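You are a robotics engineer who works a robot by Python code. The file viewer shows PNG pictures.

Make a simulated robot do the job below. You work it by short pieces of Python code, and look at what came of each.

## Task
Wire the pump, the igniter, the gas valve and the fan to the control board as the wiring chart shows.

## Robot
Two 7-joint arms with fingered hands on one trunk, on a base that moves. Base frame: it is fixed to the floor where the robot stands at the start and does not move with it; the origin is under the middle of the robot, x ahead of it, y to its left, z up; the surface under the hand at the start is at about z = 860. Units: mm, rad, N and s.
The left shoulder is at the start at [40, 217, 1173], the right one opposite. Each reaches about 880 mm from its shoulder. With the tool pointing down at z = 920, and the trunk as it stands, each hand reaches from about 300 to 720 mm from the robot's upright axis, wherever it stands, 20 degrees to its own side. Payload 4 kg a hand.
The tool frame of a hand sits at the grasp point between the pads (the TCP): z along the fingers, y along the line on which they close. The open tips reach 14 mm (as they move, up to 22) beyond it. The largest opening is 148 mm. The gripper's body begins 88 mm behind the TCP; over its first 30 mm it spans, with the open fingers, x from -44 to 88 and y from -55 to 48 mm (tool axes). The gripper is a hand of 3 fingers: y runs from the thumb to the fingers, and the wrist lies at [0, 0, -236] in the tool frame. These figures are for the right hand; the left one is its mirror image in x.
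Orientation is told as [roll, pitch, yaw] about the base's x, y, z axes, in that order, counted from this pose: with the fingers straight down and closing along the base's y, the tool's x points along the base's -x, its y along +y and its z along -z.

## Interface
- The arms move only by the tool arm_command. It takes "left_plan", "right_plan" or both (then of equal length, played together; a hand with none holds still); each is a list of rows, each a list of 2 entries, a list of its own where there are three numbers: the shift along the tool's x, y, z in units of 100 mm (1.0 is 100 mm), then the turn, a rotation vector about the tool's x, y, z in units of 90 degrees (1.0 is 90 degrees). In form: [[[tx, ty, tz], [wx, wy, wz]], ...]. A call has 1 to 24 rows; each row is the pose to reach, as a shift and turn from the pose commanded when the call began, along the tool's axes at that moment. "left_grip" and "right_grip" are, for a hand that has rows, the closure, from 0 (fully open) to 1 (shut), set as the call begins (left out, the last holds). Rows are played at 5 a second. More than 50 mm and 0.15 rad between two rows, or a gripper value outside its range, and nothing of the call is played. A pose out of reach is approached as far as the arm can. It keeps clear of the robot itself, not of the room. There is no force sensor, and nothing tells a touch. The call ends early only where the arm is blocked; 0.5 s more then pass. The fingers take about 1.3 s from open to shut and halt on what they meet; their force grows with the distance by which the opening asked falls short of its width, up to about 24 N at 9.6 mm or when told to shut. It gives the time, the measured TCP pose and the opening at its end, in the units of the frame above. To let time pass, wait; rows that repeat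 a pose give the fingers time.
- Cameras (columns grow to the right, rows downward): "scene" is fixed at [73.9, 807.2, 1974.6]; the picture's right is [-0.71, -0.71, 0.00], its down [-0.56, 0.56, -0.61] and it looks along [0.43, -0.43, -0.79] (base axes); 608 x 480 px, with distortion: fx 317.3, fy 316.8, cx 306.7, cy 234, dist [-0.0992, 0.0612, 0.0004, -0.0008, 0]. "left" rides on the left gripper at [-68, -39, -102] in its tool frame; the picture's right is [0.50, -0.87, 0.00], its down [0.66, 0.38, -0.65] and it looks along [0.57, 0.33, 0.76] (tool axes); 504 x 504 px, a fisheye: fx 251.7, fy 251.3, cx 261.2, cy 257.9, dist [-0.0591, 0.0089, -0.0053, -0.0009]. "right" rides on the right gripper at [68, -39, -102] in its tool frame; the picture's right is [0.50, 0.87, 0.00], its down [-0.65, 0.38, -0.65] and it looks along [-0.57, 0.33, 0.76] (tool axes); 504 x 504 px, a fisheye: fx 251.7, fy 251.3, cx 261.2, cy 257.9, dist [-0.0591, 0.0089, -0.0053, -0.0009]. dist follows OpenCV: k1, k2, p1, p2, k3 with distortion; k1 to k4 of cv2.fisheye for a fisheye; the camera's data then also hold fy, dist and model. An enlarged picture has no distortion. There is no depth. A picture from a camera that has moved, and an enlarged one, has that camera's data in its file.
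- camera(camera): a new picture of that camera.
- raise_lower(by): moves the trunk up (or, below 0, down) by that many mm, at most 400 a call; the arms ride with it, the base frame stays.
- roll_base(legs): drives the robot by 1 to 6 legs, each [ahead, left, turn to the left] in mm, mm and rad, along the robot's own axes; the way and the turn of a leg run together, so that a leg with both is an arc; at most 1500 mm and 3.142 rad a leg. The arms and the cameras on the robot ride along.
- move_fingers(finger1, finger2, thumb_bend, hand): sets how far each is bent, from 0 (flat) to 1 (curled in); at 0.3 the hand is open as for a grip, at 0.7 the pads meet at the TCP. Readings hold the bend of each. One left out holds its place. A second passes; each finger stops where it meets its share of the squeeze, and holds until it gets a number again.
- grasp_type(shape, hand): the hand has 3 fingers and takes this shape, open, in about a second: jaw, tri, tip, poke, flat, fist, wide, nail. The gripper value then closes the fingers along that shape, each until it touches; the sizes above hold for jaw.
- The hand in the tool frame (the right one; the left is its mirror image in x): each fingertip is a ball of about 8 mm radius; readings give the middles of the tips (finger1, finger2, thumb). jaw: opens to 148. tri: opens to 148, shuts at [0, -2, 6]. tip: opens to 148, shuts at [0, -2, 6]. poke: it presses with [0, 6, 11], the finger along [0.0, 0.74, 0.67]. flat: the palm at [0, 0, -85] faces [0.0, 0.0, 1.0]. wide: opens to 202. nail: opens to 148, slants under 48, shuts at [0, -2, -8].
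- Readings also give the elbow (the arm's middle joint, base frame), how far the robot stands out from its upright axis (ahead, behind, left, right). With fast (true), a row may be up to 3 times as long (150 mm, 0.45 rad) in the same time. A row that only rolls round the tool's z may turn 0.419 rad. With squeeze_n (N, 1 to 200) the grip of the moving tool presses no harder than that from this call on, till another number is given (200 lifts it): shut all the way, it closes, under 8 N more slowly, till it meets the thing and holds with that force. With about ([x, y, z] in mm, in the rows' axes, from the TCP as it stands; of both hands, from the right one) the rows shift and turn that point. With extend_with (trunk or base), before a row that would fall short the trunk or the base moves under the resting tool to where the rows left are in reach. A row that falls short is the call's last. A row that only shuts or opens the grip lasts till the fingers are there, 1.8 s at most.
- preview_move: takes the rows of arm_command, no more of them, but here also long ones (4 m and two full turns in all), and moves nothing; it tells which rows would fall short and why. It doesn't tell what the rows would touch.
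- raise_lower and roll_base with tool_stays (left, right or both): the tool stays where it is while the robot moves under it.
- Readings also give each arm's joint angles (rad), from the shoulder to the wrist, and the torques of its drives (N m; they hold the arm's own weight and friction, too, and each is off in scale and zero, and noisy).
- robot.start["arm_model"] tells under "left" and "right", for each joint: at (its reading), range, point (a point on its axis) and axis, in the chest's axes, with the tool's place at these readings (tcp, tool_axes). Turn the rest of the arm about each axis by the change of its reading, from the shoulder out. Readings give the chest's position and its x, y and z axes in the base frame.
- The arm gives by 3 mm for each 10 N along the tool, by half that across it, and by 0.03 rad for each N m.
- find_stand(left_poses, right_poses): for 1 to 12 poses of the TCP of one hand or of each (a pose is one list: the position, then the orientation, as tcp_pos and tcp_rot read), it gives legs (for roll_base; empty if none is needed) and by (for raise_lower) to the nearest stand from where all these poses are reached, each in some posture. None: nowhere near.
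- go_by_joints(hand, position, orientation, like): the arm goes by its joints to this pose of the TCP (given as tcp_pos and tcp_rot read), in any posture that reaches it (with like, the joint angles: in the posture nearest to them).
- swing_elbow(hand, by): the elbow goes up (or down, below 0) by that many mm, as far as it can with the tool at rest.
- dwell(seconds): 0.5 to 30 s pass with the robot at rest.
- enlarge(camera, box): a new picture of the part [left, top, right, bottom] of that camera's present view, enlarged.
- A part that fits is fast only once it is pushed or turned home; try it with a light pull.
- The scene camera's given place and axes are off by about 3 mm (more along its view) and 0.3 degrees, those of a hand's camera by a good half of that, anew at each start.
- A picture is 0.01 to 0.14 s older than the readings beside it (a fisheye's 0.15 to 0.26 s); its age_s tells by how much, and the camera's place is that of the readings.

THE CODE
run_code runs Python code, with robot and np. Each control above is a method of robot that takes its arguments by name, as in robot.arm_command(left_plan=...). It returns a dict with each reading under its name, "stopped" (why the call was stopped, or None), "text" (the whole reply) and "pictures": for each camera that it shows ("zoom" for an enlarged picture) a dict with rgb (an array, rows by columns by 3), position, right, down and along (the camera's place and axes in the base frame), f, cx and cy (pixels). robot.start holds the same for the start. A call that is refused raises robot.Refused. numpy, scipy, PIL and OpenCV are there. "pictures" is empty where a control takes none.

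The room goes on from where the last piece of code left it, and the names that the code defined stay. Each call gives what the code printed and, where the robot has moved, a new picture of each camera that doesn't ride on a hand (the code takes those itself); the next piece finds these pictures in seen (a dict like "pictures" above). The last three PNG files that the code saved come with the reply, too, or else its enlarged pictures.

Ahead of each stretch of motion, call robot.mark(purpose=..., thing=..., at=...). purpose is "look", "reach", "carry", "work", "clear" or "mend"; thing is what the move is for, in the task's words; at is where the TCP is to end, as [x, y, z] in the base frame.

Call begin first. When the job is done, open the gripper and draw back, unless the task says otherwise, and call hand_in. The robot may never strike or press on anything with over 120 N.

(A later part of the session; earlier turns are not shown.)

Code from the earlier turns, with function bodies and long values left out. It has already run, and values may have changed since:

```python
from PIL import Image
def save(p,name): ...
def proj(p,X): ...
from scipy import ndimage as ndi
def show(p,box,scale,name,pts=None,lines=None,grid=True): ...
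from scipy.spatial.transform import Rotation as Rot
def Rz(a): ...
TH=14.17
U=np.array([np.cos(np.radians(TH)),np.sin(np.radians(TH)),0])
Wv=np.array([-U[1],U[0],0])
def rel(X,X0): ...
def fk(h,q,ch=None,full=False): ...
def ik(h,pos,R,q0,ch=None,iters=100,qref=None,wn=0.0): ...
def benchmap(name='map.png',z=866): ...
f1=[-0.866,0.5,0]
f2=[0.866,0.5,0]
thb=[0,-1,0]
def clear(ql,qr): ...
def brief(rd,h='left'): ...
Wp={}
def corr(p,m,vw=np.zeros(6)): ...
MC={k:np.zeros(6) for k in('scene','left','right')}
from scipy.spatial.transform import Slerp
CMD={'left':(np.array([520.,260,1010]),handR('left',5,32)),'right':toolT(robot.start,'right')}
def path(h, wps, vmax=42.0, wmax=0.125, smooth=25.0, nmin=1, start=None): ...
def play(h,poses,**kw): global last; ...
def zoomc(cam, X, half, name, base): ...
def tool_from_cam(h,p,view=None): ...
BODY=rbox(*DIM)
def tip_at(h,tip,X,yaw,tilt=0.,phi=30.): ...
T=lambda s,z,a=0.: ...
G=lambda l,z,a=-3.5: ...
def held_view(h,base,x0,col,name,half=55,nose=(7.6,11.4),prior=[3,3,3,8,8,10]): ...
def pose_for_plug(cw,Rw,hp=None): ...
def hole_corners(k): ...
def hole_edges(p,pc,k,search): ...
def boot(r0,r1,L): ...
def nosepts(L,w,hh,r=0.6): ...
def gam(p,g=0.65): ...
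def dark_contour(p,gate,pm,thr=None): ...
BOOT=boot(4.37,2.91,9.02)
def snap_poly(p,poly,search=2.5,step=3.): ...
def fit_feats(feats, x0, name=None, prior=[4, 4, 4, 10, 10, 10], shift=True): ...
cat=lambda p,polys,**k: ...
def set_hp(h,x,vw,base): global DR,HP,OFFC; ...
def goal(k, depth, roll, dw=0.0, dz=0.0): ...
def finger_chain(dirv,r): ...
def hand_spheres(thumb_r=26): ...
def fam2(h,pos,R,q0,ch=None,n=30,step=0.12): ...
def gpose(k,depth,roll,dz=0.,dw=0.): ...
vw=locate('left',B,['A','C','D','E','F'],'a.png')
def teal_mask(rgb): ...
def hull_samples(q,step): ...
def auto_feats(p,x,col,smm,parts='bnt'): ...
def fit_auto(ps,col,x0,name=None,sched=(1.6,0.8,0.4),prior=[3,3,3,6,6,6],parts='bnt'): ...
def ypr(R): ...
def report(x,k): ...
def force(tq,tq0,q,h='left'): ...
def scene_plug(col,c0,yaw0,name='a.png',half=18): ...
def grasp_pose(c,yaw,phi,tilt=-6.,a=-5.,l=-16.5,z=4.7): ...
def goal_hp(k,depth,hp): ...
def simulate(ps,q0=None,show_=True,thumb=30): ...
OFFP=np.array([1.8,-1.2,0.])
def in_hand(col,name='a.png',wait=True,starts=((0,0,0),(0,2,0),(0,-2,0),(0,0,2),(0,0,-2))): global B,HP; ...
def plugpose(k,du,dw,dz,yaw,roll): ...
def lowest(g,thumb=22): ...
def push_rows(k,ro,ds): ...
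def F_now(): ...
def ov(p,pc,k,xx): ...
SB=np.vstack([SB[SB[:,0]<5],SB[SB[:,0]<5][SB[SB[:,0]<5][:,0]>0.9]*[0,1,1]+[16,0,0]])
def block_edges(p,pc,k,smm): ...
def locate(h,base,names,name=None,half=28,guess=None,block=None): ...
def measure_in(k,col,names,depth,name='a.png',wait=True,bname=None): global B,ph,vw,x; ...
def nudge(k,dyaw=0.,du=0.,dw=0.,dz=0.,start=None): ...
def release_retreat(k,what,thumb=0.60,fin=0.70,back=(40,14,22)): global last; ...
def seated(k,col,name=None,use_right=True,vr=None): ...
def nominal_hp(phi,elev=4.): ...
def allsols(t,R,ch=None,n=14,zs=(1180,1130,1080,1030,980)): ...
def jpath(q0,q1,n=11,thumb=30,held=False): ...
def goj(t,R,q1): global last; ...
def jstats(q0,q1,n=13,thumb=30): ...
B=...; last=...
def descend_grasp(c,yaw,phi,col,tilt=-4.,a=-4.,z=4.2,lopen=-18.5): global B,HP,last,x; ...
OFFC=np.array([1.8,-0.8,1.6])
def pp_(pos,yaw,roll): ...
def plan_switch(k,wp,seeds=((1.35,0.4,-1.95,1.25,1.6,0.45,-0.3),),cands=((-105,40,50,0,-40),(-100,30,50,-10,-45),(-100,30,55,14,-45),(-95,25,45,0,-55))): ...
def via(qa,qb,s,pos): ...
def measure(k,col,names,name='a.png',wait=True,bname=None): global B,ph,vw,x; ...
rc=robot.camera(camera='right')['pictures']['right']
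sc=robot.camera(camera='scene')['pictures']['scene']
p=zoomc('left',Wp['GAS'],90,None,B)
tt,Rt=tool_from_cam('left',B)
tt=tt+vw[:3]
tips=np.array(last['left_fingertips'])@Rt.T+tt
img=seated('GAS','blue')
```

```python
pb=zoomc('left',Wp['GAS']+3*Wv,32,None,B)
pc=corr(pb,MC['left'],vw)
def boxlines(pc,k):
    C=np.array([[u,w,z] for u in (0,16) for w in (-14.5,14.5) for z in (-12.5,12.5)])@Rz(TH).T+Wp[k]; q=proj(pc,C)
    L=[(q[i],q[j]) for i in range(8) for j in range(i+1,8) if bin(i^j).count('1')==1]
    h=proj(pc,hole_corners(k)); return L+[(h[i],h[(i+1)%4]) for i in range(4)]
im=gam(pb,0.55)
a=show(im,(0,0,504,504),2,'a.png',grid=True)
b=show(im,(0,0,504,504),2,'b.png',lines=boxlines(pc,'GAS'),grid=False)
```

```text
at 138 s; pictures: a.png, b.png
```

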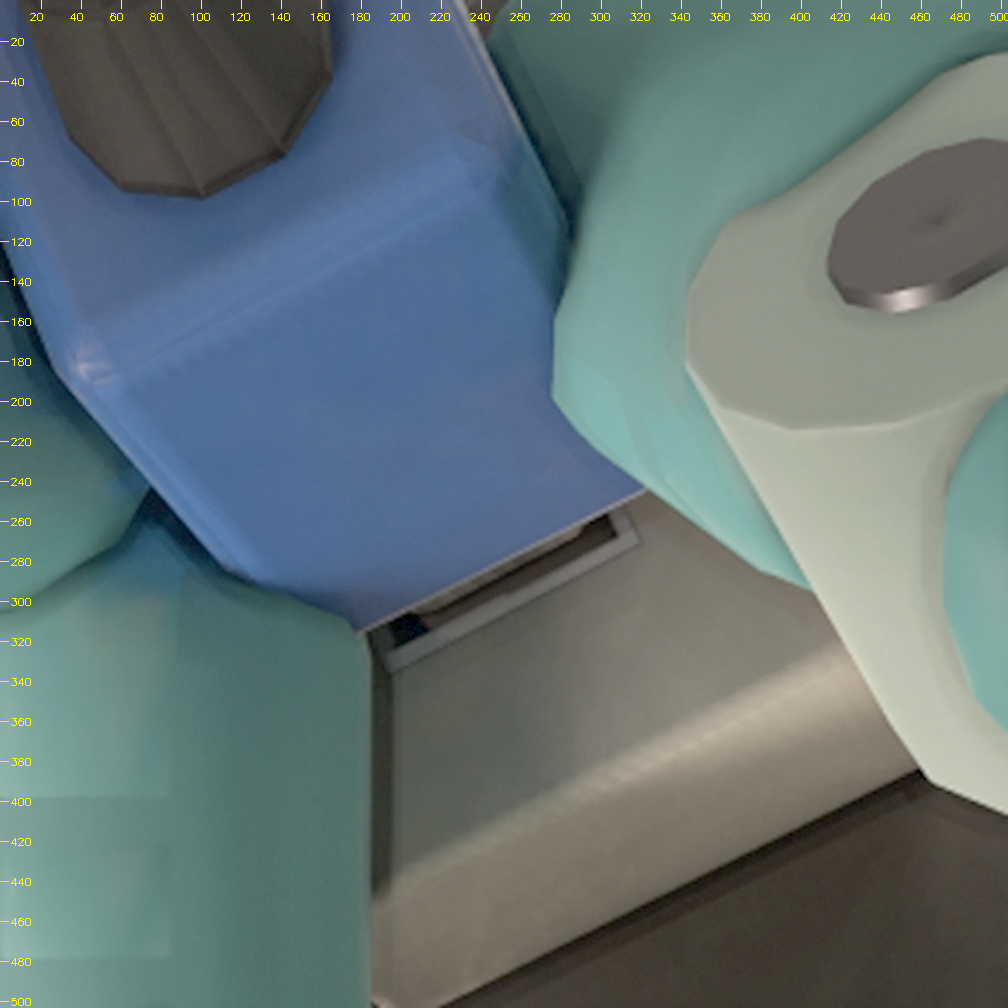

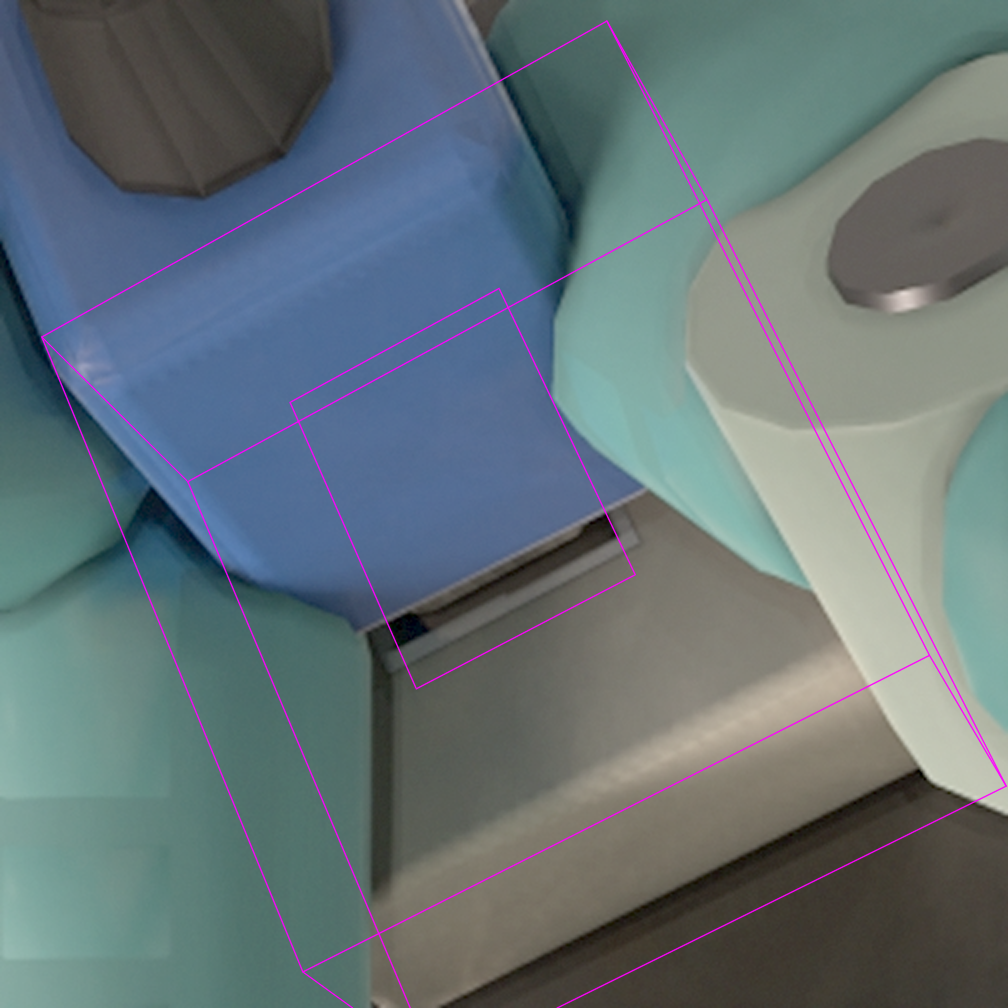

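```python
g0=nudge('GAS',0,-4.5,0.8,0.6)
g1=nudge('GAS',0,-4.0,-0.6,1.8,start=g0); g2=nudge('GAS',0,-8.5,-1.2,0.3,start=g0)
robot.mark(purpose='mend',thing='take hold farther back on the blue plug, which slid in the fingers',at=list(map(float,g2[0])))
play('left',[g0]); print(F_now())
last=robot.move_fingers(finger1=0.69,finger2=0.69,thumb_bend=0.585,hand='left'); brief(last)
play('left',[g1,g2]); brief(last); tq0=np.array(last['left_joint torques'])
x=measure_in('GAS','blue',['FAN'],8,bname='b.png')
img=seated('GAS','blue'); Image.fromarray(img).save('c.png')
```

```text
[ 4.95 -0.25 -0.44]
None t 139.6 [749.0, 13.4, 929.0] [1.455, -0.009, -2.368] q [1.379, 0.375, -1.974, 1.1, 1.379, 0.452, 0.003] elb [381.1, 325.5, 1093.6] tips [[-10.6, 2.3, 4.4], [9.8, 4.5, 7.2], [-0.2, -34.1, 8.0]] tq [19.13, -1.2, 4.16, -0.13, -0.25, 0.01, -0.03] chest [6.2, 1.5, 1171.5]
None t 140.6 [737.4, 9.9, 929.5] [1.451, -0.005, -2.37] q [1.36, 0.396, -1.93, 1.155, 1.449, 0.419, -0.096] elb [378.9, 330.8, 1089.5] tips [[-10.6, 2.3, 4.4], [6.7, 0.2, 5.8], [-0.2, -34.1, 8.0]] tq [19.35, -0.32, 5.7, 0.42, -0.08, 0.21, -0.09] chest [6.0, 1.7, 1171.4]
locate [-1.22  1.29  0.22  4.81  0.93  0.15] sd [0.39 0.21 0.31 0.5  1.92 1.54] {'FAN': 48} block 89 med 0.2
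fit [745.37   5.64 913.62  14.37  -2.86 -90.06] sd [0.22 0.06 0.04 0.13 0.18 0.25] sh [] n 276 med 0.37 out 5
   pts [171, 105]
nose tip [6.82 0.11 0.6 ] yaw 0.16 pitch -2.86 roll -90.06
true-cmd [-1.6   0.35  0.16] plug in hand [  2.59 -12.86  10.87] was [  0.71 -10.29  12.44] F [ 0.91 -1.14 -0.39] elbow [378.9, 330.8, 1089.5]
tips in plug frame [[-12.8, -16.6, -2.5], [2.8, -14.7, 5.5], [-6.3, 20.4, 3.2]]
GAS depth,yaw,pitch,w,z [ 8.99 -0.62 -1.39  0.02 -0.01] sd [0.25 1.46 1.61 0.24 0.26]
at 141 s; pictures: scene, b.png, a.png, c.png
```

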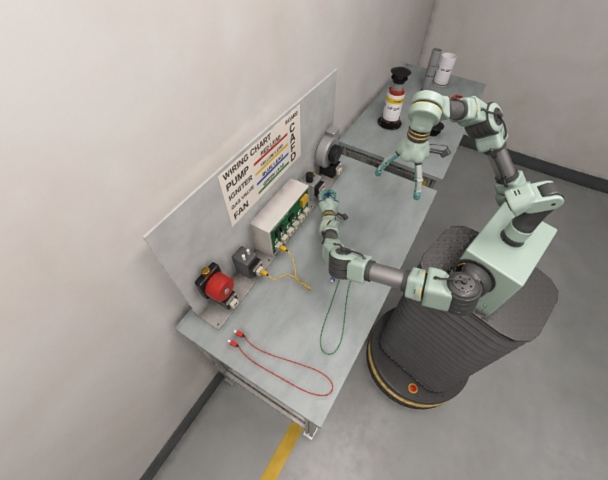

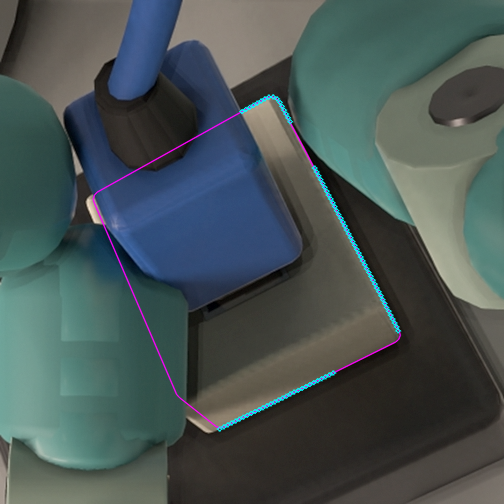

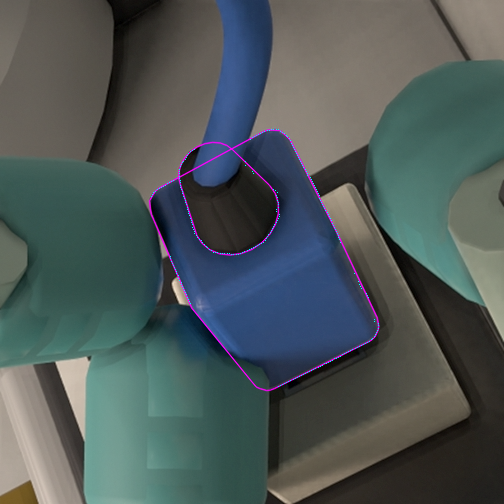

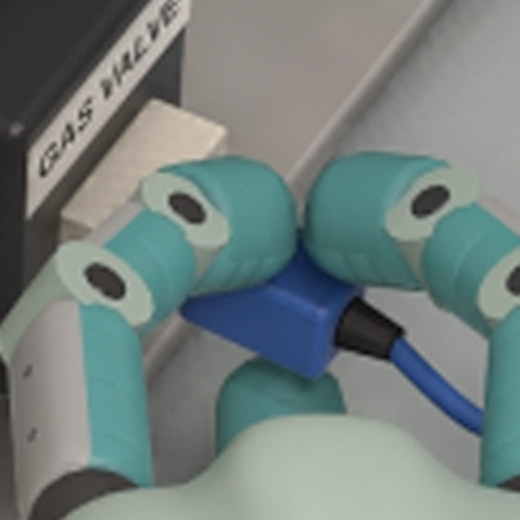

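```python
g3=nudge('GAS',0,-1.5,-0.3,-1.9)
robot.mark(purpose='work',thing='press the blue plug home in the gas valve',at=list(map(float,nudge('GAS',0,9,-1.5,-1.9)[0])))
play('left',[g3],squeeze_n=200)
last=robot.move_fingers(finger1=0.73,finger2=0.73,thumb_bend=0.82,hand='left'); brief(last); print(F_now())
play('left',[nudge('GAS',0,d,-0.2*d,0,start=g3) for d in (2.5,5,7,8.5)]); brief(last); print(F_now())
x=measure_in('GAS','blue',['FAN'],9,bname='b.png')
```

```text
None t 143.2 [736.5, 9.3, 926.1] [1.45, -0.009, -2.37] q [1.353, 0.398, -1.927, 1.159, 1.45, 0.419, -0.101] elb [377.4, 329.2, 1085.8] tips [[-3.7, 5.5, 4.1], [7.6, 4.7, 5.3], [-0.1, -20.5, 7.4]] tq [24.72, 0.27, 7.81, -1.44, -0.03, 1.42, -0.13] chest [6.4, 1.4, 1171.4]
[2.85 0.2  5.49]
None t 144.3 [739.1, 7.6, 924.1] [1.444, -0.013, -2.377] q [1.365, 0.377, -1.962, 1.114, 1.382, 0.44, -0.009] elb [378.9, 325.2, 1092.2] tips [[-5.1, 3.5, 4.7], [4.5, 4.6, 6.0], [0.3, -21.9, 6.9]] tq [27.69, 2.87, 8.42, -6.61, 0.76, 1.44, -0.24] chest [2.3, 2.0, 1171.7]
[15.78 -2.75  4.37]
locate [-0.82  0.89 -1.54 -3.34 -0.27 -0.25] sd [0.45 0.28 0.41 1.32 1.95 1.84] {'FAN': 48} block 28 med 0.42
fit [746.24   4.6  913.35  18.39  -0.39 -88.39] sd [0.31 0.08 0.06 0.18 0.25 0.37] sh [] n 186 med 0.33 out 2
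   pts [90, 96]
nose tip [ 7.37  0.5  -0.65] yaw 4.18 pitch -0.39 roll -88.39
true-cmd [-7.4   0.9  -3.49] plug in hand [ 2.24 -7.61  9.77] was [  0.71 -10.29  12.44] F [16.58 -3.51  3.93] elbow [378.9, 325.2, 1092.2]
tips in plug frame [[-8.0, -11.8, 0.5], [0.8, -13.2, 5.4], [-4.0, 13.8, 2.9]]
at 145 s; pictures: scene, b.png, a.png
```

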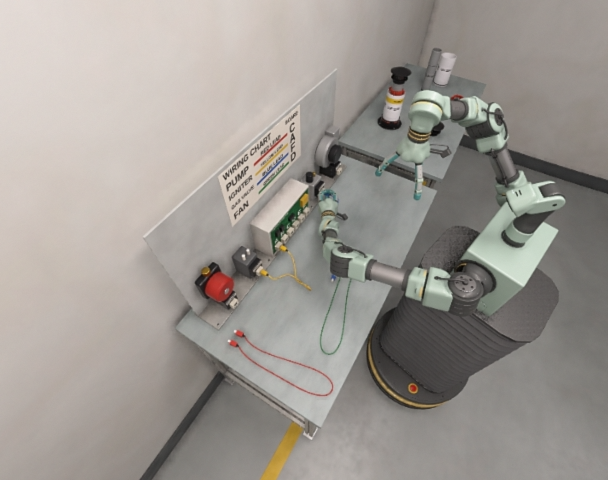

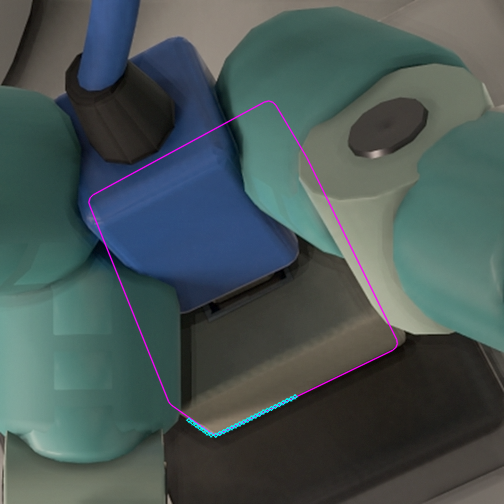

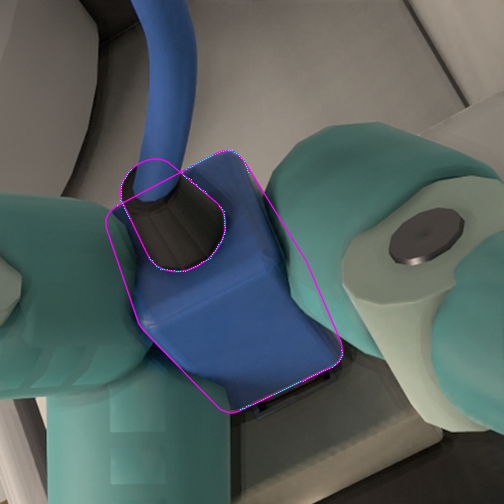

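```python
play('left',[nudge('GAS',-1.0,0.5,1.2,-1.0),nudge('GAS',-1.5,1.5,1.8,-1.8),nudge('GAS',-1.5,2.5,1.8,-2.0)]); brief(last); print(F_now())
x=measure_in('GAS','blue',['FAN'],9,bname='b.png')
```

```text
None t 146.0 [741.3, 10.2, 923.3] [1.444, -0.015, -2.403] q [1.388, 0.358, -2.03, 1.068, 1.279, 0.494, 0.119] elb [382.3, 319.7, 1095.3] tips [[-8.6, 5.0, 4.7], [3.6, 6.2, 3.7], [0.0, -20.9, 6.4]] tq [26.54, 2.91, 7.71, -6.81, 0.84, 1.04, -0.21] chest [2.6, 1.7, 1171.7]
[14.01 -1.22  4.03]
locate [-0.64  0.85 -2.17 -3.05 -0.09 -0.25] sd [0.48 0.29 0.42 1.38 1.95 1.84] {'FAN': 48} block 16 med 0.52
fit [746.64   5.2  913.66  17.32  -0.47 -88.28] sd [0.32 0.09 0.08 0.19 0.36 0.4 ] sh [] n 185 med 0.34 out 3
   pts [87, 98]
nose tip [ 7.93  0.55 -0.32] yaw 3.11 pitch -0.47 roll -88.28
true-cmd [-7.17 -0.47 -2.57] plug in hand [ 0.17 -6.34  8.87] was [  0.71 -10.29  12.44] F [15.33 -2.33  3.39] elbow [382.3, 319.7, 1095.3]
tips in plug frame [[-7.2, -11.9, -0.2], [1.9, -12.9, 5.1], [-2.3, 14.2, 3.3]]
at 147 s; pictures: scene, b.png, a.png
```

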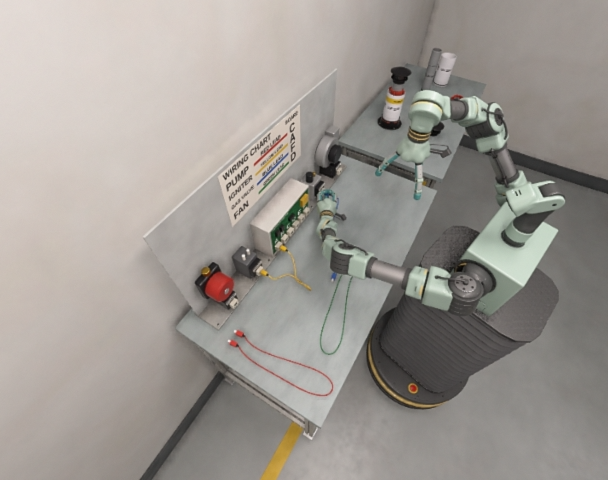

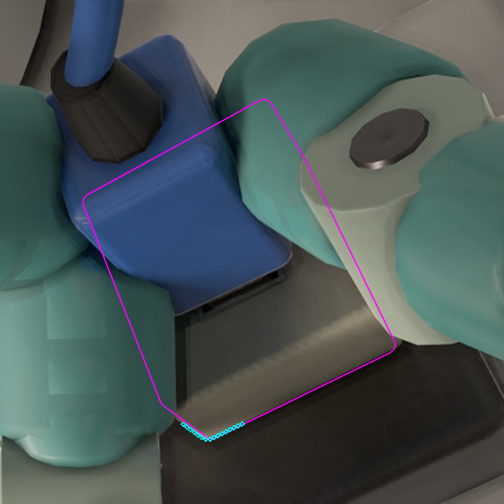

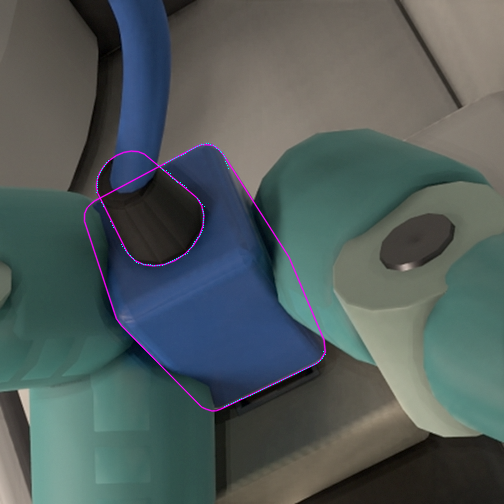

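```python
play('left',[nudge('GAS',-1.0,0.0,1.0,0),nudge('GAS',-1.5,0.7,1.6,0),nudge('GAS',-1.5,1.5,1.6,0)]); brief(last); print(F_now())
x=measure_in('GAS','blue',['FAN'],9,bname='b.png')
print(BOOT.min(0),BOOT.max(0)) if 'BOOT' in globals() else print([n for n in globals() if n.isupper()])
```

```text
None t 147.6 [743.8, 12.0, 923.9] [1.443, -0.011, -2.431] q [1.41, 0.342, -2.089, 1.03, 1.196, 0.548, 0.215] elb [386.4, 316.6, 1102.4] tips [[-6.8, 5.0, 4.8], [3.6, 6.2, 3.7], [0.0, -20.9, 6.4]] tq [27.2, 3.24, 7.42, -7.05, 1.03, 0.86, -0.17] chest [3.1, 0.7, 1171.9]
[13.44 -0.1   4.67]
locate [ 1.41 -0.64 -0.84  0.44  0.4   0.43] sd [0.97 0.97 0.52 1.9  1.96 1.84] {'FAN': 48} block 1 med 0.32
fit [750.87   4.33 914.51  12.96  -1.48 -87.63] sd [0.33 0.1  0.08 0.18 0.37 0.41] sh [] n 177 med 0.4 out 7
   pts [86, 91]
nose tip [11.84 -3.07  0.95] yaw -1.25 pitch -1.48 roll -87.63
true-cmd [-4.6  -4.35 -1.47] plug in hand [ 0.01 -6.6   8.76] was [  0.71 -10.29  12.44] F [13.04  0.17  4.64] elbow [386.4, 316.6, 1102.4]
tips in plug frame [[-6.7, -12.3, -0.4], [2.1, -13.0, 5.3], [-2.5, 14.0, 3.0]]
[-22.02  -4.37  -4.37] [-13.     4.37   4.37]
at 148 s; pictures: scene, b.png, a.png
```

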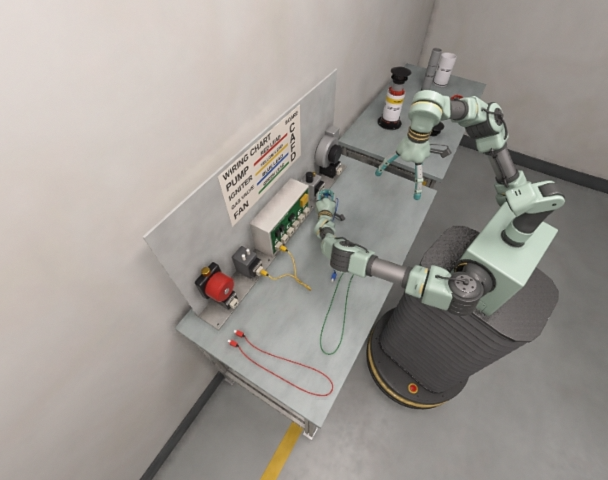

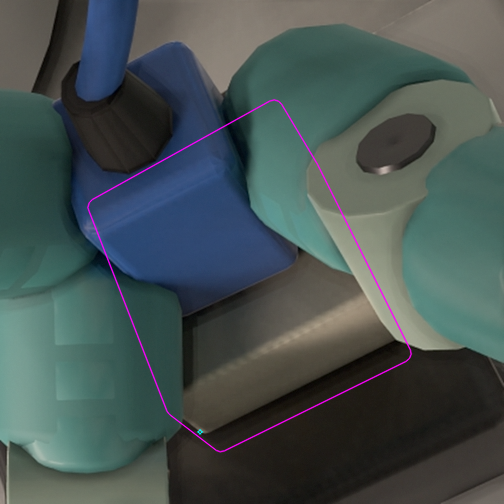

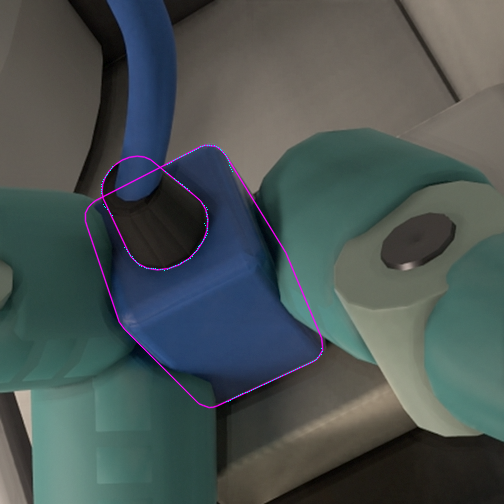

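```python
play('left',[nudge('GAS',0,1.25,-0.15,-0.2),nudge('GAS',0,2.5,-0.3,-0.4)]); brief(last); print(F_now())
x=measure_in('GAS','blue',['FAN'],10,bname='b.png'); brief(last)
```

```text
None t 148.8 [745.3, 12.7, 923.9] [1.443, -0.011, -2.431] q [1.41, 0.337, -2.094, 1.018, 1.189, 0.553, 0.229] elb [387.3, 310.2, 1102.5] tips [[-8.0, 5.6, 5.7], [3.6, 6.2, 3.7], [0.0, -20.9, 6.4]] tq [27.1, 3.62, 7.19, -7.76, 1.14, 0.73, -0.23] chest [4.0, 1.5, 1171.1]
[14.74 -0.02  4.26]
locate [ 0.86 -1.95 -0.91  0.14  0.32  0.05] sd [1.01 1.01 0.52 1.93 1.96 1.84] {'FAN': 48} block 0 med 0.3
fit [751.17   4.27 914.46  14.28  -1.05 -87.29] sd [0.32 0.1  0.08 0.18 0.35 0.41] sh [] n 185 med 0.36 out 4
   pts [86, 99]
nose tip [12.13 -2.68  0.72] yaw 0.07 pitch -1.05 roll -87.29
true-cmd [-6.56 -4.2  -1.13] plug in hand [-0.22 -6.61  8.63] was [  0.71 -10.29  12.44] F [14.63  0.29  3.82] elbow [385.9, 310.4, 1101.1]
tips in plug frame [[-7.2, -12.8, -1.6], [2.3, -13.0, 5.3], [-2.0, 14.0, 3.0]]
None t 149.3 [745.4, 12.7, 923.9] [1.443, -0.014, -2.43] q [1.41, 0.335, -2.096, 1.016, 1.189, 0.553, 0.23] elb [385.9, 310.4, 1101.1] tips [[-8.0, 5.6, 5.7], [3.6, 6.2, 3.7], [0.0, -20.9, 6.4]] tq [26.9, 4.42, 7.47, -7.11, 1.18, 0.56, -0.21] chest [3.9, 1.5, 1171.1]
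at 149 s; pictures: scene, b.png, a.png
```

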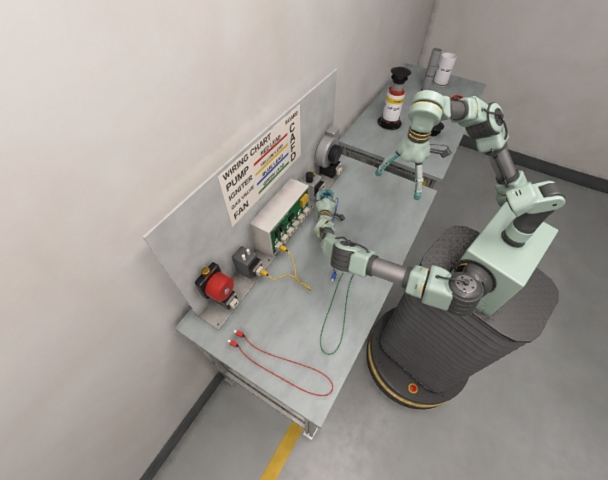

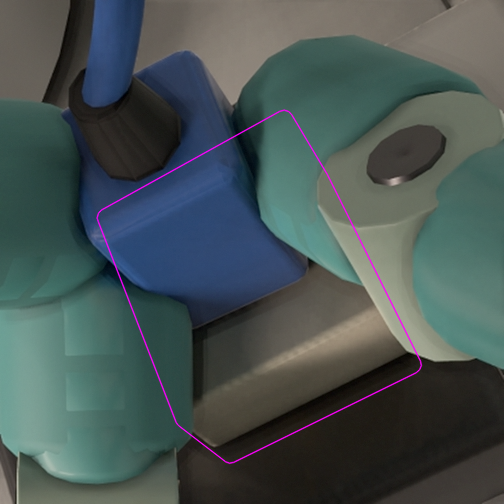

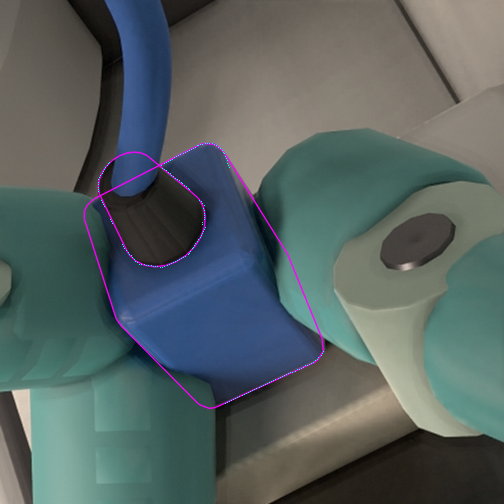

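```python
def block_edges(p,pc,k,smm):
    q=proj(pc,SB@Rz(TH).T+Wp[k]); pm=p['f']/((Wp[k]-pc['position'])@pc['along']); c,n=hull_samples(q,max(3,pm/2))
    f=ndi.gaussian_filter(p['rgb'].astype(float),(0.7,0.7,0)); td=ndi.distance_transform_edt(~teal_mask(p['rgb'])); H,W=td.shape
    sr=max(smm*pm,2.5); ts=np.arange(-sr-4,sr+4.01,0.25); E=[]
    for ci,ni in zip(c,n):
        xy=ci+ts[:,None]*ni
        if xy.min()<1 or xy[:,0].max()>W-2 or xy[:,1].max()>H-2: continue
        pr=np.stack([ndi.map_coordinates(f[...,j],[xy[:,1],xy[:,0]],order=1) for j in range(3)],1); v=pr[:,0]; d=-np.gradient(ndi.gaussian_filter1d(v,2))
        J=[j for j in range(16,len(ts)-16) if d[j]>=d[j-1] and d[j]>d[j+1] and d[j]>max(0.6,0.014*v[j-14])]
        def beige(cc): return cc[0]>40 and cc[0]>=cc[1]-1 and cc[1]>=cc[2] and 0.06<(cc[0]-cc[2])/cc[0]<0.33
        def bg(cc): return (np.ptp(cc)<0.25*cc.max()+5) or (cc[1]>cc[0] and cc[1]>1.15*cc[2])
        J=[j for j in J if beige(pr[j-14]) and bg(pr[j+14]) and v[j+14]<0.72*v[j-14]]
        if not J: continue
        j=max(J,key=lambda j:d[j]); 
        if td[int(xy[j,1]),int(xy[j,0])]<0.8*pm: continue
        E.append(xy[j])
    return np.array(E).reshape(-1,2),pm
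x=measure_in('GAS','blue',['FAN'],10,bname='b.png',wait=False)
```

```text
locate [-1.52  0.86 -1.52 -1.33  0.07 -0.2 ] sd [0.49 0.22 0.49 1.72 1.96 1.85] {'FAN': 48} block 50 med 0.35
fit [748.94   7.04 913.91  14.28  -0.76 -87.4 ] sd [0.32 0.1  0.08 0.18 0.36 0.4 ] sh [] n 184 med 0.36 out 3
   pts [85, 99]
nose tip [10.64  0.55  0.05] yaw 0.07 pitch -0.76 roll -87.4
true-cmd [-8.17 -0.89 -1.74] plug in hand [-0.14 -6.53  8.75] was [  0.71 -10.29  12.44] F [14.63  0.29  3.82] elbow [385.9, 310.4, 1101.1]
tips in plug frame [[-7.4, -12.7, -1.5], [2.2, -13.0, 5.4], [-2.1, 14.1, 3.1]]
at 149 s; pictures: b.png, a.png
```

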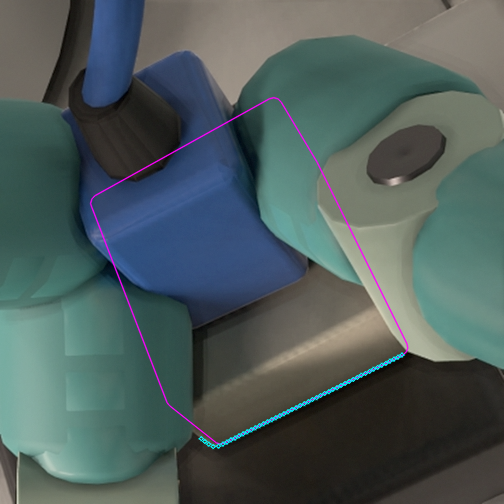

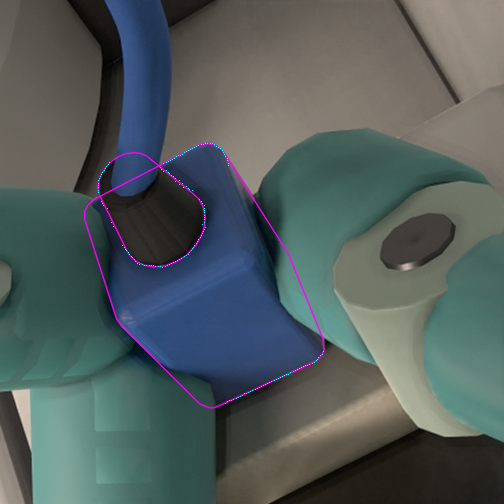

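```python
robot.mark(purpose='work',thing='light pull on the blue plug in the gas valve',at=list(map(float,nudge('GAS',0,-9,0.8,-1)[0])))
play('left',[nudge('GAS',0,-3,0.4,-0.5),nudge('GAS',0,-6,0.7,-1),nudge('GAS',0,-8.5,0.9,-1)]); print(F_now())
x=measure_in('GAS','blue',['FAN'],10,bname='b.png'); brief(last)
benchmap('c.png')
```

```text
[1.78 3.42 3.14]
locate [ 0.07  1.75 -1.71 -1.44  0.01  0.27] sd [0.49 0.23 0.42 1.39 1.95 1.84] {'FAN': 48} block 50 med 0.36
fit [748.82   7.22 913.53  13.64  -0.79 -87.81] sd [0.34 0.1  0.08 0.18 0.38 0.41] sh [] n 167 med 0.32 out 3
   pts [84, 83]
nose tip [10.58  0.5  -0.31] yaw -0.57 pitch -0.79 roll -87.81
true-cmd [-1.17 -1.4  -1.34] plug in hand [ 0.98 -6.26  9.48] was [  0.71 -10.29  12.44] F [0.55 4.28 3.99] elbow [383.1, 318.7, 1100.3]
tips in plug frame [[-7.9, -11.8, -0.3], [0.7, -12.8, 5.5], [-3.4, 14.2, 3.2]]
None t 150.8 [743.8, 13.5, 924.5] [1.449, -0.011, -2.425] q [1.4, 0.358, -2.054, 1.058, 1.222, 0.527, 0.168] elb [383.1, 318.7, 1100.3] tips [[-6.6, 4.9, 5.0], [3.6, 6.2, 3.7], [0.0, -20.9, 6.4]] tq [23.03, 1.49, 5.66, -2.45, 0.05, 0.92, -0.12] chest [6.5, -0.5, 1171.0]
at 151 s; pictures: scene, b.png, a.png, c.png
```

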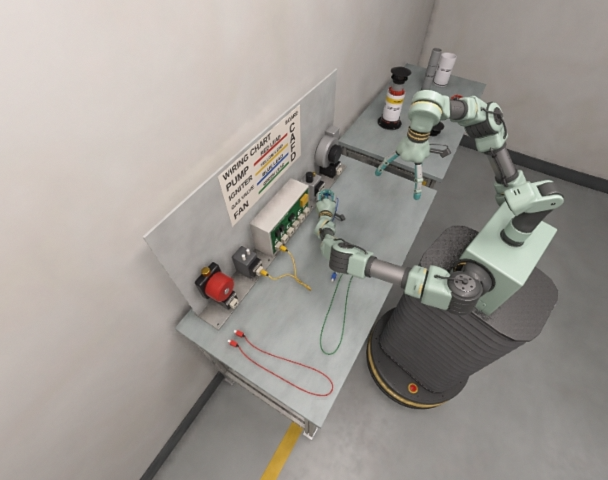

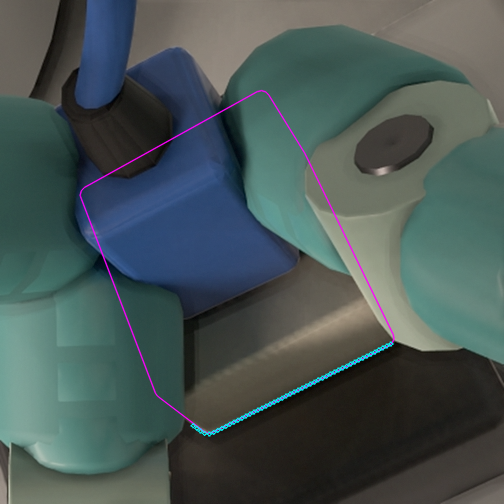

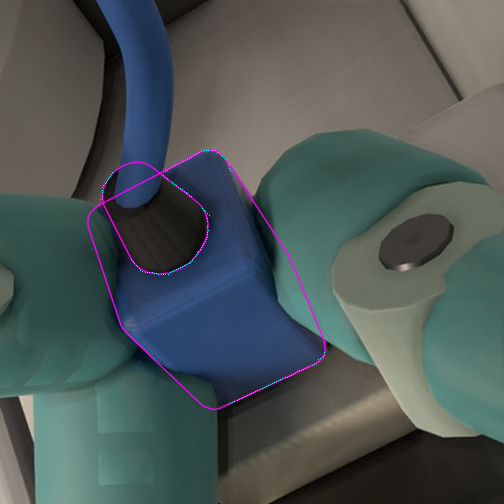

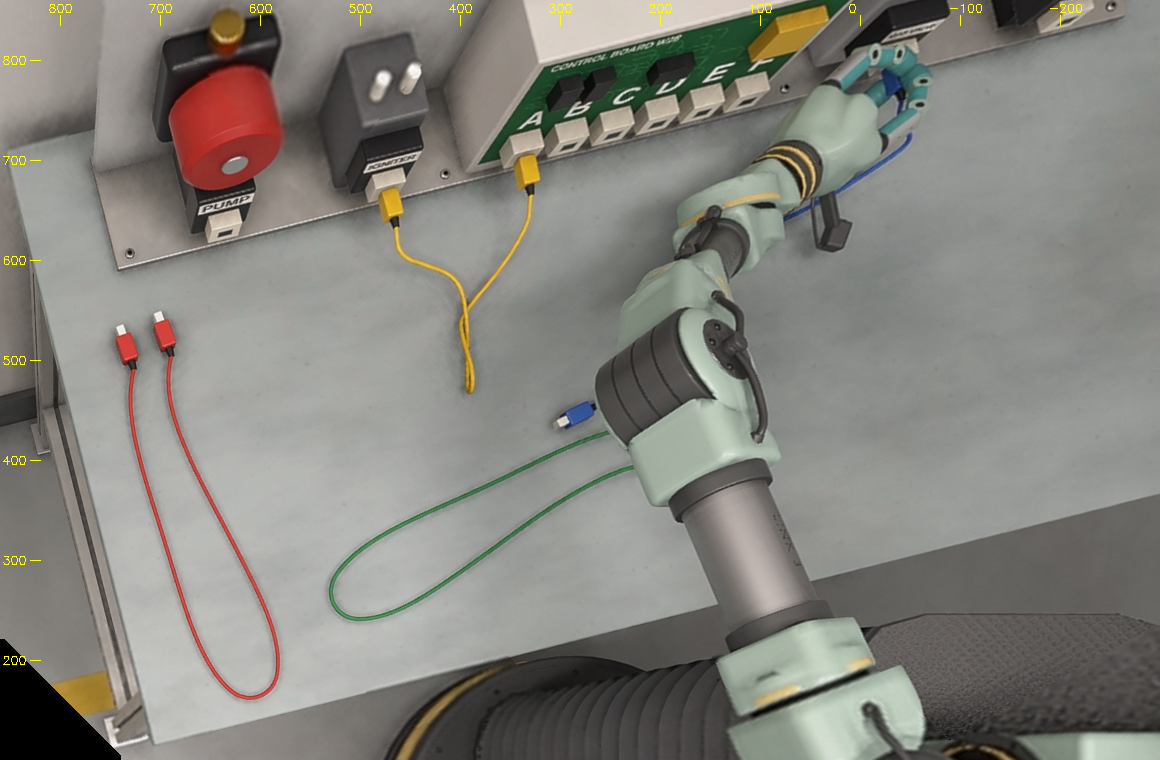

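```python
play('left',[nudge('GAS',0,-1.5,0,-0.3),nudge('GAS',0,-3,0,-0.6)]); print(F_now())
x=measure_in('GAS','blue',['FAN'],10,name=None); brief(last)
cb,yb=scene_plug('blue',[447,283],113,'a.png',half=16); print(cb,yb)
rc=robot.camera(camera='right')['pictures']['right']; save(rc,'b.png')
p=zoomc('right',np.r_[cb[:2],866],60,None,rc); save(p,'c.png')
```

```text
[-3.09  3.87  3.46]
locate [-0.69  1.61 -1.76 -1.14  0.15  0.08] sd [0.49 0.23 0.49 1.71 1.95 1.85] {'FAN': 48} block 50 med 0.31
fit [748.51   7.49 914.15  12.47  -0.39 -88.04] sd [0.36 0.1  0.09 0.18 0.44 0.4 ] sh [] n 156 med 0.24 out 3
   pts [83, 73]
nose tip [10.33  0.38  0.15] yaw -1.74 pitch -0.39 roll -88.04
true-cmd [ 1.1  -1.   -0.03] plug in hand [ 1.37 -6.33  9.77] was [  0.71 -10.29  12.44] F [-4.37  5.1   4.09] elbow [382.7, 321.9, 1100.2]
tips in plug frame [[-8.6, -12.0, 0.5], [0.8, -13.0, 5.8], [-3.8, 14.2, 3.3]]
None t 152.2 [743.4, 12.8, 924.4] [1.451, -0.008, -2.421] q [1.395, 0.365, -2.042, 1.07, 1.232, 0.52, 0.145] elb [382.7, 321.9, 1100.2] tips [[-6.3, 5.0, 4.1], [4.5, 6.3, 3.9], [0.0, -20.9, 6.4]] tq [21.26, 0.42, 5.49, -0.21, -0.26, 1.0, -0.1] chest [6.9, 0.3, 1171.4]
fit [440.45 290.33 867.68 116.09   0.     0.  ] sd [0.05 0.06 0.33] n 138 inl 84 med 0.33
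[440.45 290.33 867.68] 116.09257479211608
at 152 s; pictures: scene, a.png, b.png, c.png
```

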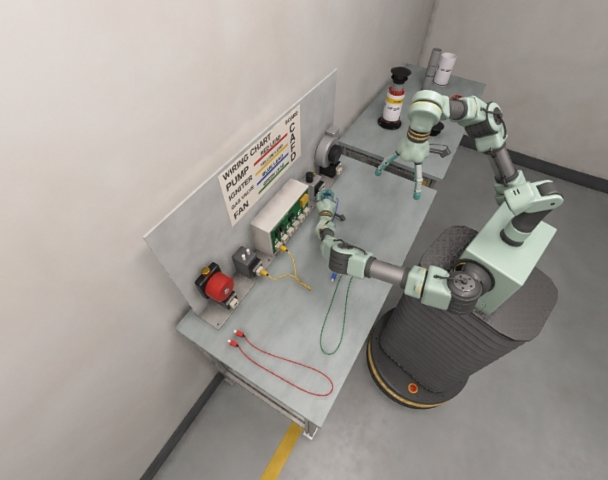

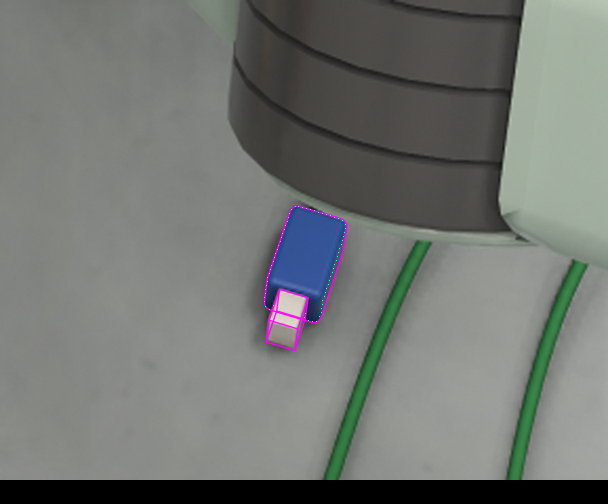

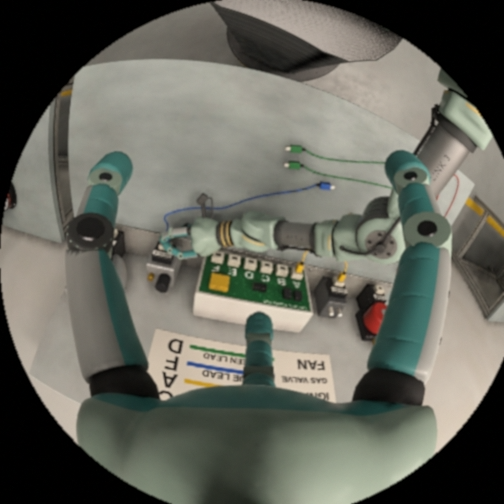

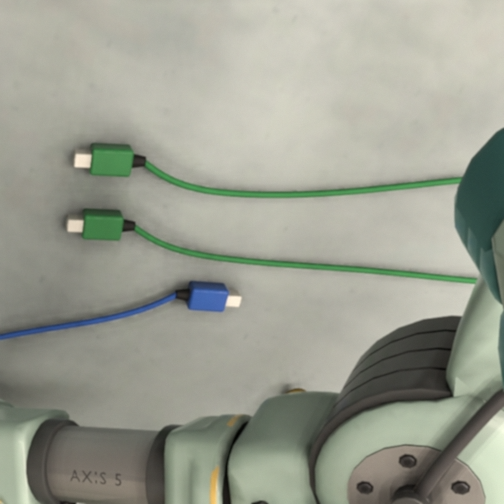

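```python
PHI=30.
hov=grasp_pose(cb+OFFP,yb,PHI,-4); hov=(hov[0]+[0,0,38],hov[1])
print('hover sols'); allsols(*hov,zs=(1250,1200,1150,1100,1050))
t0,R0n=nudge('GAS',0,1.5,-0.3)
ret1=(t0-14*R0n[:,2]-3*U+[0,0,2],R0n); ret2=(t0-40*R0n[:,2]-25*U+[0,0,25],R0n)
sl=Slerp([0,1],Rot.from_matrix([R0n,hov[1]])); print('angle',np.degrees(Rot.from_matrix(R0n.T@hov[1]).magnitude()))
mid=(np.array([560,190,975.]),sl(0.5).as_matrix())
ps=path('left',[ret2,mid,(hov[0]+[0,0,25],sl(0.95).as_matrix()),hov],start=ret1,smooth=20)
print(len(ps)); qh=simulate(ps)
```

```text
hover sols
     [ 1.85  0.54 -2.19  1.66 -2.    1.97 -2.35] [ 362.  381. 1244.]
     [ 1.68  0.61 -1.9   1.66 -2.33  2.29 -2.51] [ 358.  402. 1195.]
     [ 1.52  0.64 -1.66  1.66 -2.68  2.61 -2.75] [ 354.  409. 1154.]
    --
     [ 1.89  0.51 -2.27  1.66  2.43 -1.88  2.02] [ 364.  372. 1257.]
     [ 1.7   0.61 -1.94  1.66  2.47 -2.25  2.27] [ 359.  400. 1201.]
     [ 1.52  0.64 -1.66  1.66  2.62 -2.62  2.55] [ 354.  409. 1153.]
    --
angle 125.67611948466138
21
[717.  29. 934.] [ 1.39  0.47 -1.98  1.24  1.32  0.46  0.01] 0.0 elb [ 373.  357. 1099.] low 875.0 front -12.0
[692.  41. 949.] [ 1.36  0.59 -1.84  1.44  1.6   0.31 -0.29] 0.0 elb [ 355.  394. 1097.] low 892.0 front -33.0
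[673.  59. 955.] [ 1.52  0.63 -2.03  1.61  2.18  0.4  -0.75] 0.0 elb [ 353.  409. 1142.] low 902.0 front -47.0
[659.  75. 957.] [ 1.69  0.62 -2.23  1.74  2.44  0.51 -0.89] 0.0 elb [ 355.  408. 1189.] low 910.0 front -58.0
[645.  92. 960.] [ 1.83  0.59 -2.38  1.84  2.63  0.59 -0.95] 0.0 elb [ 353.  402. 1230.] low 918.0 front -68.0
[631. 108. 962.] [ 1.95  0.56 -2.49  1.92  2.8   0.64 -0.98] 0.0 elb [ 350.  392. 1267.] low 923.0 front -78.0
[616. 125. 965.] [ 2.08  0.49 -2.55  2.    2.84  0.66 -0.92] 53.5 elb [ 345.  370. 1311.] low 926.0 front -88.0
[602. 141. 967.] [ 2.22  0.42 -2.55  2.1   2.84  0.67 -0.83] 132.9 elb [ 331.  347. 1358.] low 930.0 front -98.0
[588. 158. 970.] [ 2.36  0.34 -2.55  2.21  2.84  0.66 -0.71] 201.3 elb [ 308.  321. 1402.] low 934.0 front -108.0
[574. 174. 973.] [ 2.49  0.26 -2.55  2.31  2.84  0.6  -0.56] 253.9 elb [ 281.  291. 1441.] low 938.0 front -119.0
[560. 190. 974.] [ 2.59  0.16 -2.55  2.38  2.84  0.5  -0.38] 287.3 elb [ 257.  256. 1468.] low 941.0 front -129.0
[547. 202. 971.] [ 2.64  0.06 -2.55  2.4   2.84  0.37 -0.17] 303.6 elb [ 241.  218. 1481.] low 940.0 front -138.0
[535. 214. 967.] [ 2.67 -0.03 -2.55  2.39  2.84  0.21  0.06] 308.6 elb [ 234.  185. 1484.] low 938.0 front -147.0
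[523. 226. 962.] [ 2.67 -0.1  -2.55  2.35  2.84  0.04  0.29] 306.3 elb [ 232.  163. 1482.] low 936.0 front -157.0
[510. 237. 958.] [ 2.24  0.45 -2.55  1.98  1.89 -1.09  1.74] 0.1 elb [ 323.  358. 1361.] low 934.0 front -166.0
[498. 249. 954.] [ 2.22  0.43 -2.55  1.94  2.03 -1.18  1.73] 0.1 elb [ 328.  353. 1357.] low 932.0 front -174.0
[486. 261. 950.] [ 2.2   0.42 -2.55  1.9   2.15 -1.28  1.74] 0.1 elb [ 334.  350. 1351.] low 930.0 front -178.0
[473. 273. 946.] [ 2.17  0.42 -2.55  1.85  2.26 -1.38  1.76] 0.1 elb [ 340.  347. 1343.] low 927.0 front -166.0
[462. 283. 940.] [ 2.13  0.41 -2.55  1.79  2.37 -1.48  1.78] 0.1 elb [ 347.  345. 1331.] low 921.0 front -153.0
[458. 287. 926.] [ 2.07  0.39 -2.55  1.71  2.44 -1.56  1.8 ] 0.1 elb [ 359.  338. 1313.] low 906.0 front -138.0
[457. 288. 916.] [ 2.02  0.37 -2.55  1.66  2.47 -1.59  1.81] 0.1 elb [ 366.  332. 1301.] low 896.0 front -130.0
at 152 s; pictures: none, as the robot has not moved
```

```python
qr2=simulate(path('left',[ret2],start=ret1),show_=False); print(qr2)
hov=grasp_pose(cb+OFFP,yb,PHI,-4); hov=(hov[0]+[0,0,42],hov[1])
for qa in ([1.89,0.51,-2.27,1.66,2.43,-1.88,2.02],[2.02,0.37,-2.5,1.66,2.47,-1.62,1.81],[1.75,0.6,-2.0,1.66,2.45,-2.15,2.2]):
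    qh,e,er=ik('left',*hov,np.array(qa)); print(qh,e,jstats(qr2,qh))
qh,e,er=ik('left',*hov,np.array([1.89,0.51,-2.27,1.66,2.43,-1.88,2.02]))
jpath(qr2,qh)
hp=nominal_hp(30); gF=goal_hp('F',-30,hp); print('F sols'); allsols(*gF,zs=(1250,1200,1150,1100,1050,1000))
```

```text
[ 1.37  0.58 -1.88  1.42  1.49  0.36 -0.2 ]
[ 1.9   0.51 -2.27  1.66  2.44 -1.89  2.02] 5.488352371971752e-06 (104, 820, -35, 427, 1100)
[ 2.02  0.39 -2.52  1.66  2.48 -1.62  1.83] 3.871731164914582e-08 (109, 817, -35, 436, 1100)
[ 1.76  0.59 -2.02  1.66  2.46 -2.16  2.21] 3.895975180241168e-09 (107, 820, -35, 431, 1100)
  0.0 [692.  38. 952.] axis [ 0.65 -0.75 -0.12] dev 0 low 893.0 front -35.0 elb [ 357.  391. 1100.] R 197
  0.1 [679.  34. 922.] axis [ 0.59 -0.74 -0.31] dev 31 low 875.0 front -43.0 elb [ 361.  389. 1115.] R 191
  0.2 [660.  39. 894.] axis [ 0.51 -0.7  -0.49] dev 59 low 857.0 front -55.0 elb [ 365.  387. 1131.] R 184
  0.3 [636.  52. 871.] axis [ 0.41 -0.63 -0.66] dev 82 low 837.0 front -72.0 elb [ 367.  385. 1146.] R 178
  0.4 [609.  72. 854.] axis [ 0.3  -0.53 -0.79] dev 97 low 825.0 front -92.0 elb [ 369.  383. 1162.] R 172
  0.5 [580. 100. 843.] axis [ 0.19 -0.4  -0.9 ] dev 104 low 820.0 front -112.0 elb [ 370.  381. 1179.] R 165
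  0.6 [550. 133. 841.] axis [ 0.07 -0.25 -0.97] dev 102 low 823.0 front -117.0 elb [ 370.  379. 1195.] R 159
  0.7 [522. 170. 849.] axis [-0.04 -0.08 -1.  ] dev 90 low 831.0 front -120.0 elb [ 370.  378. 1211.] R 150
  0.8 [496. 209. 864.] axis [-0.14  0.09 -0.99] dev 68 low 847.0 front -123.0 elb [ 368.  376. 1227.] R 139
  0.9 [474. 249. 889.] axis [-0.22  0.26 -0.94] dev 38 low 869.0 front -126.0 elb [ 366.  374. 1244.] R 128
  1.0 [457. 288. 920.] axis [-0.27  0.42 -0.86] dev 0 low 900.0 front -130.0 elb [ 363.  372. 1260.] R 117
F sols
     [ 1.59  0.62 -2.51  1.46 -1.2  -1.   -2.87] [ 352.  411. 1154.]
     [ 1.35  0.77 -2.01  1.46 -1.6  -0.63 -2.95] [ 315.  450. 1098.]
     [ 1.09  0.81 -1.56  1.46 -2.09 -0.37 -2.8 ] [ 286.  459. 1045.]
     [ 0.89  0.78 -1.21  1.46 -2.84 -0.25 -2.25] [ 266.  453. 1005.]
    --
     [ 1.58  0.63 -2.47  1.46  1.4   0.97 -0.26] [ 349.  416. 1150.]
     [ 1.38  0.76 -2.06  1.46  1.24  0.66 -0.16] [ 318.  448. 1104.]
     [ 1.1   0.81 -1.57  1.46  0.88  0.38  0.14] [ 287.  459. 1047.]
     [ 0.87  0.78 -1.18  1.46  0.07  0.24  0.86] [ 264.  452. 1000.]
    --
     [ 0.78  0.75 -1.02  1.46  2.84 -0.26 -1.73] [256. 444. 981.]
    --
at 152 s; pictures: none, as the robot has not moved
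```

```python
t0,R0n=nudge('GAS',0,1.5,-0.3)
ret1=(t0-14*R0n[:,2]-3*U+[0,0,2],R0n); ret2=(t0-50*R0n[:,2]-25*U+[0,0,40],R0n)
qr2=simulate(path('left',[ret2],start=ret1),show_=False); print(ret2[0],qr2)
for s,pos in ((0.5,(575,160,985)),(0.5,(575,160,975)),(0.45,(590,145,980))):
    qv=via(qr2,qh,s,pos); print(qv,fk('left',qv,None,True)[2][3],jstats(qr2,qv),jstats(qv,qh),clear(qv,np.array(last['right_joint angles'])))
qv=via(qr2,qh,0.5,(575,160,980)); jpath(qr2,qv,5); jpath(qv,qh,5)
```

```text
[684.99  45.39 967.73] [ 1.39  0.62 -1.85  1.48  1.56  0.32 -0.25]
[ 1.89  0.83 -2.03  1.79  2.   -0.78  0.88] [ 302.01  465.11 1242.62] (2, 909, -39, 160, 1107) (39, 889, -108, 207, 1243) 138.57662537112833
[ 1.87  0.82 -2.04  1.78  2.   -0.78  0.88] [ 305.43  462.47 1239.26] (4, 909, -39, 159, 1107) (39, 887, -108, 204, 1239) 143.1906526056149
[ 1.83  0.81 -2.01  1.76  1.96 -0.67  0.77] [ 308.56  461.67 1229.12] (1, 909, -39, 138, 1107) (47, 883, -97, 232, 1229) 149.88207715029557
  0.0 [685.  45. 968.] axis [ 0.65 -0.75 -0.12] dev 0 low 909.0 front -39.0 elb [ 351.  404. 1107.] R 201
  0.2 [670.  61. 969.] axis [ 0.59 -0.74 -0.32] dev 1 low 922.0 front -45.0 elb [ 346.  420. 1144.] R 197
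  0.5 [646.  86. 970.] axis [ 0.52 -0.69 -0.51] dev 2 low 932.0 front -58.0 elb [ 337.  435. 1180.] R 189
  0.8 [614. 120. 973.] axis [ 0.43 -0.6  -0.67] dev 3 low 940.0 front -79.0 elb [ 322.  450. 1212.] R 164
  1.0 [575. 160. 980.] axis [ 0.34 -0.48 -0.81] dev 0 low 952.0 front -108.0 elb [ 304.  464. 1241.] R 141
  0.0 [575. 160. 980.] axis [ 0.34 -0.48 -0.81] dev 0 low 952.0 front -108.0 elb [ 304.  464. 1241.] R 141
  0.2 [539. 183. 936.] axis [ 0.15 -0.29 -0.95] dev 30 low 915.0 front -131.0 elb [ 321.  443. 1246.] R 137
  0.5 [504. 215. 911.] axis [-0.03 -0.06 -1.  ] dev 39 low 894.0 front -130.0 elb [ 337.  420. 1251.] R 134
  0.8 [475. 252. 907.] axis [-0.18  0.18 -0.97] dev 27 low 888.0 front -129.0 elb [ 351.  397. 1256.] R 127
  1.0 [457. 288. 920.] axis [-0.27  0.42 -0.86] dev 0 low 900.0 front -130.0 elb [ 363.  372. 1260.] R 117
at 152 s; pictures: none, as the robot has not moved
```

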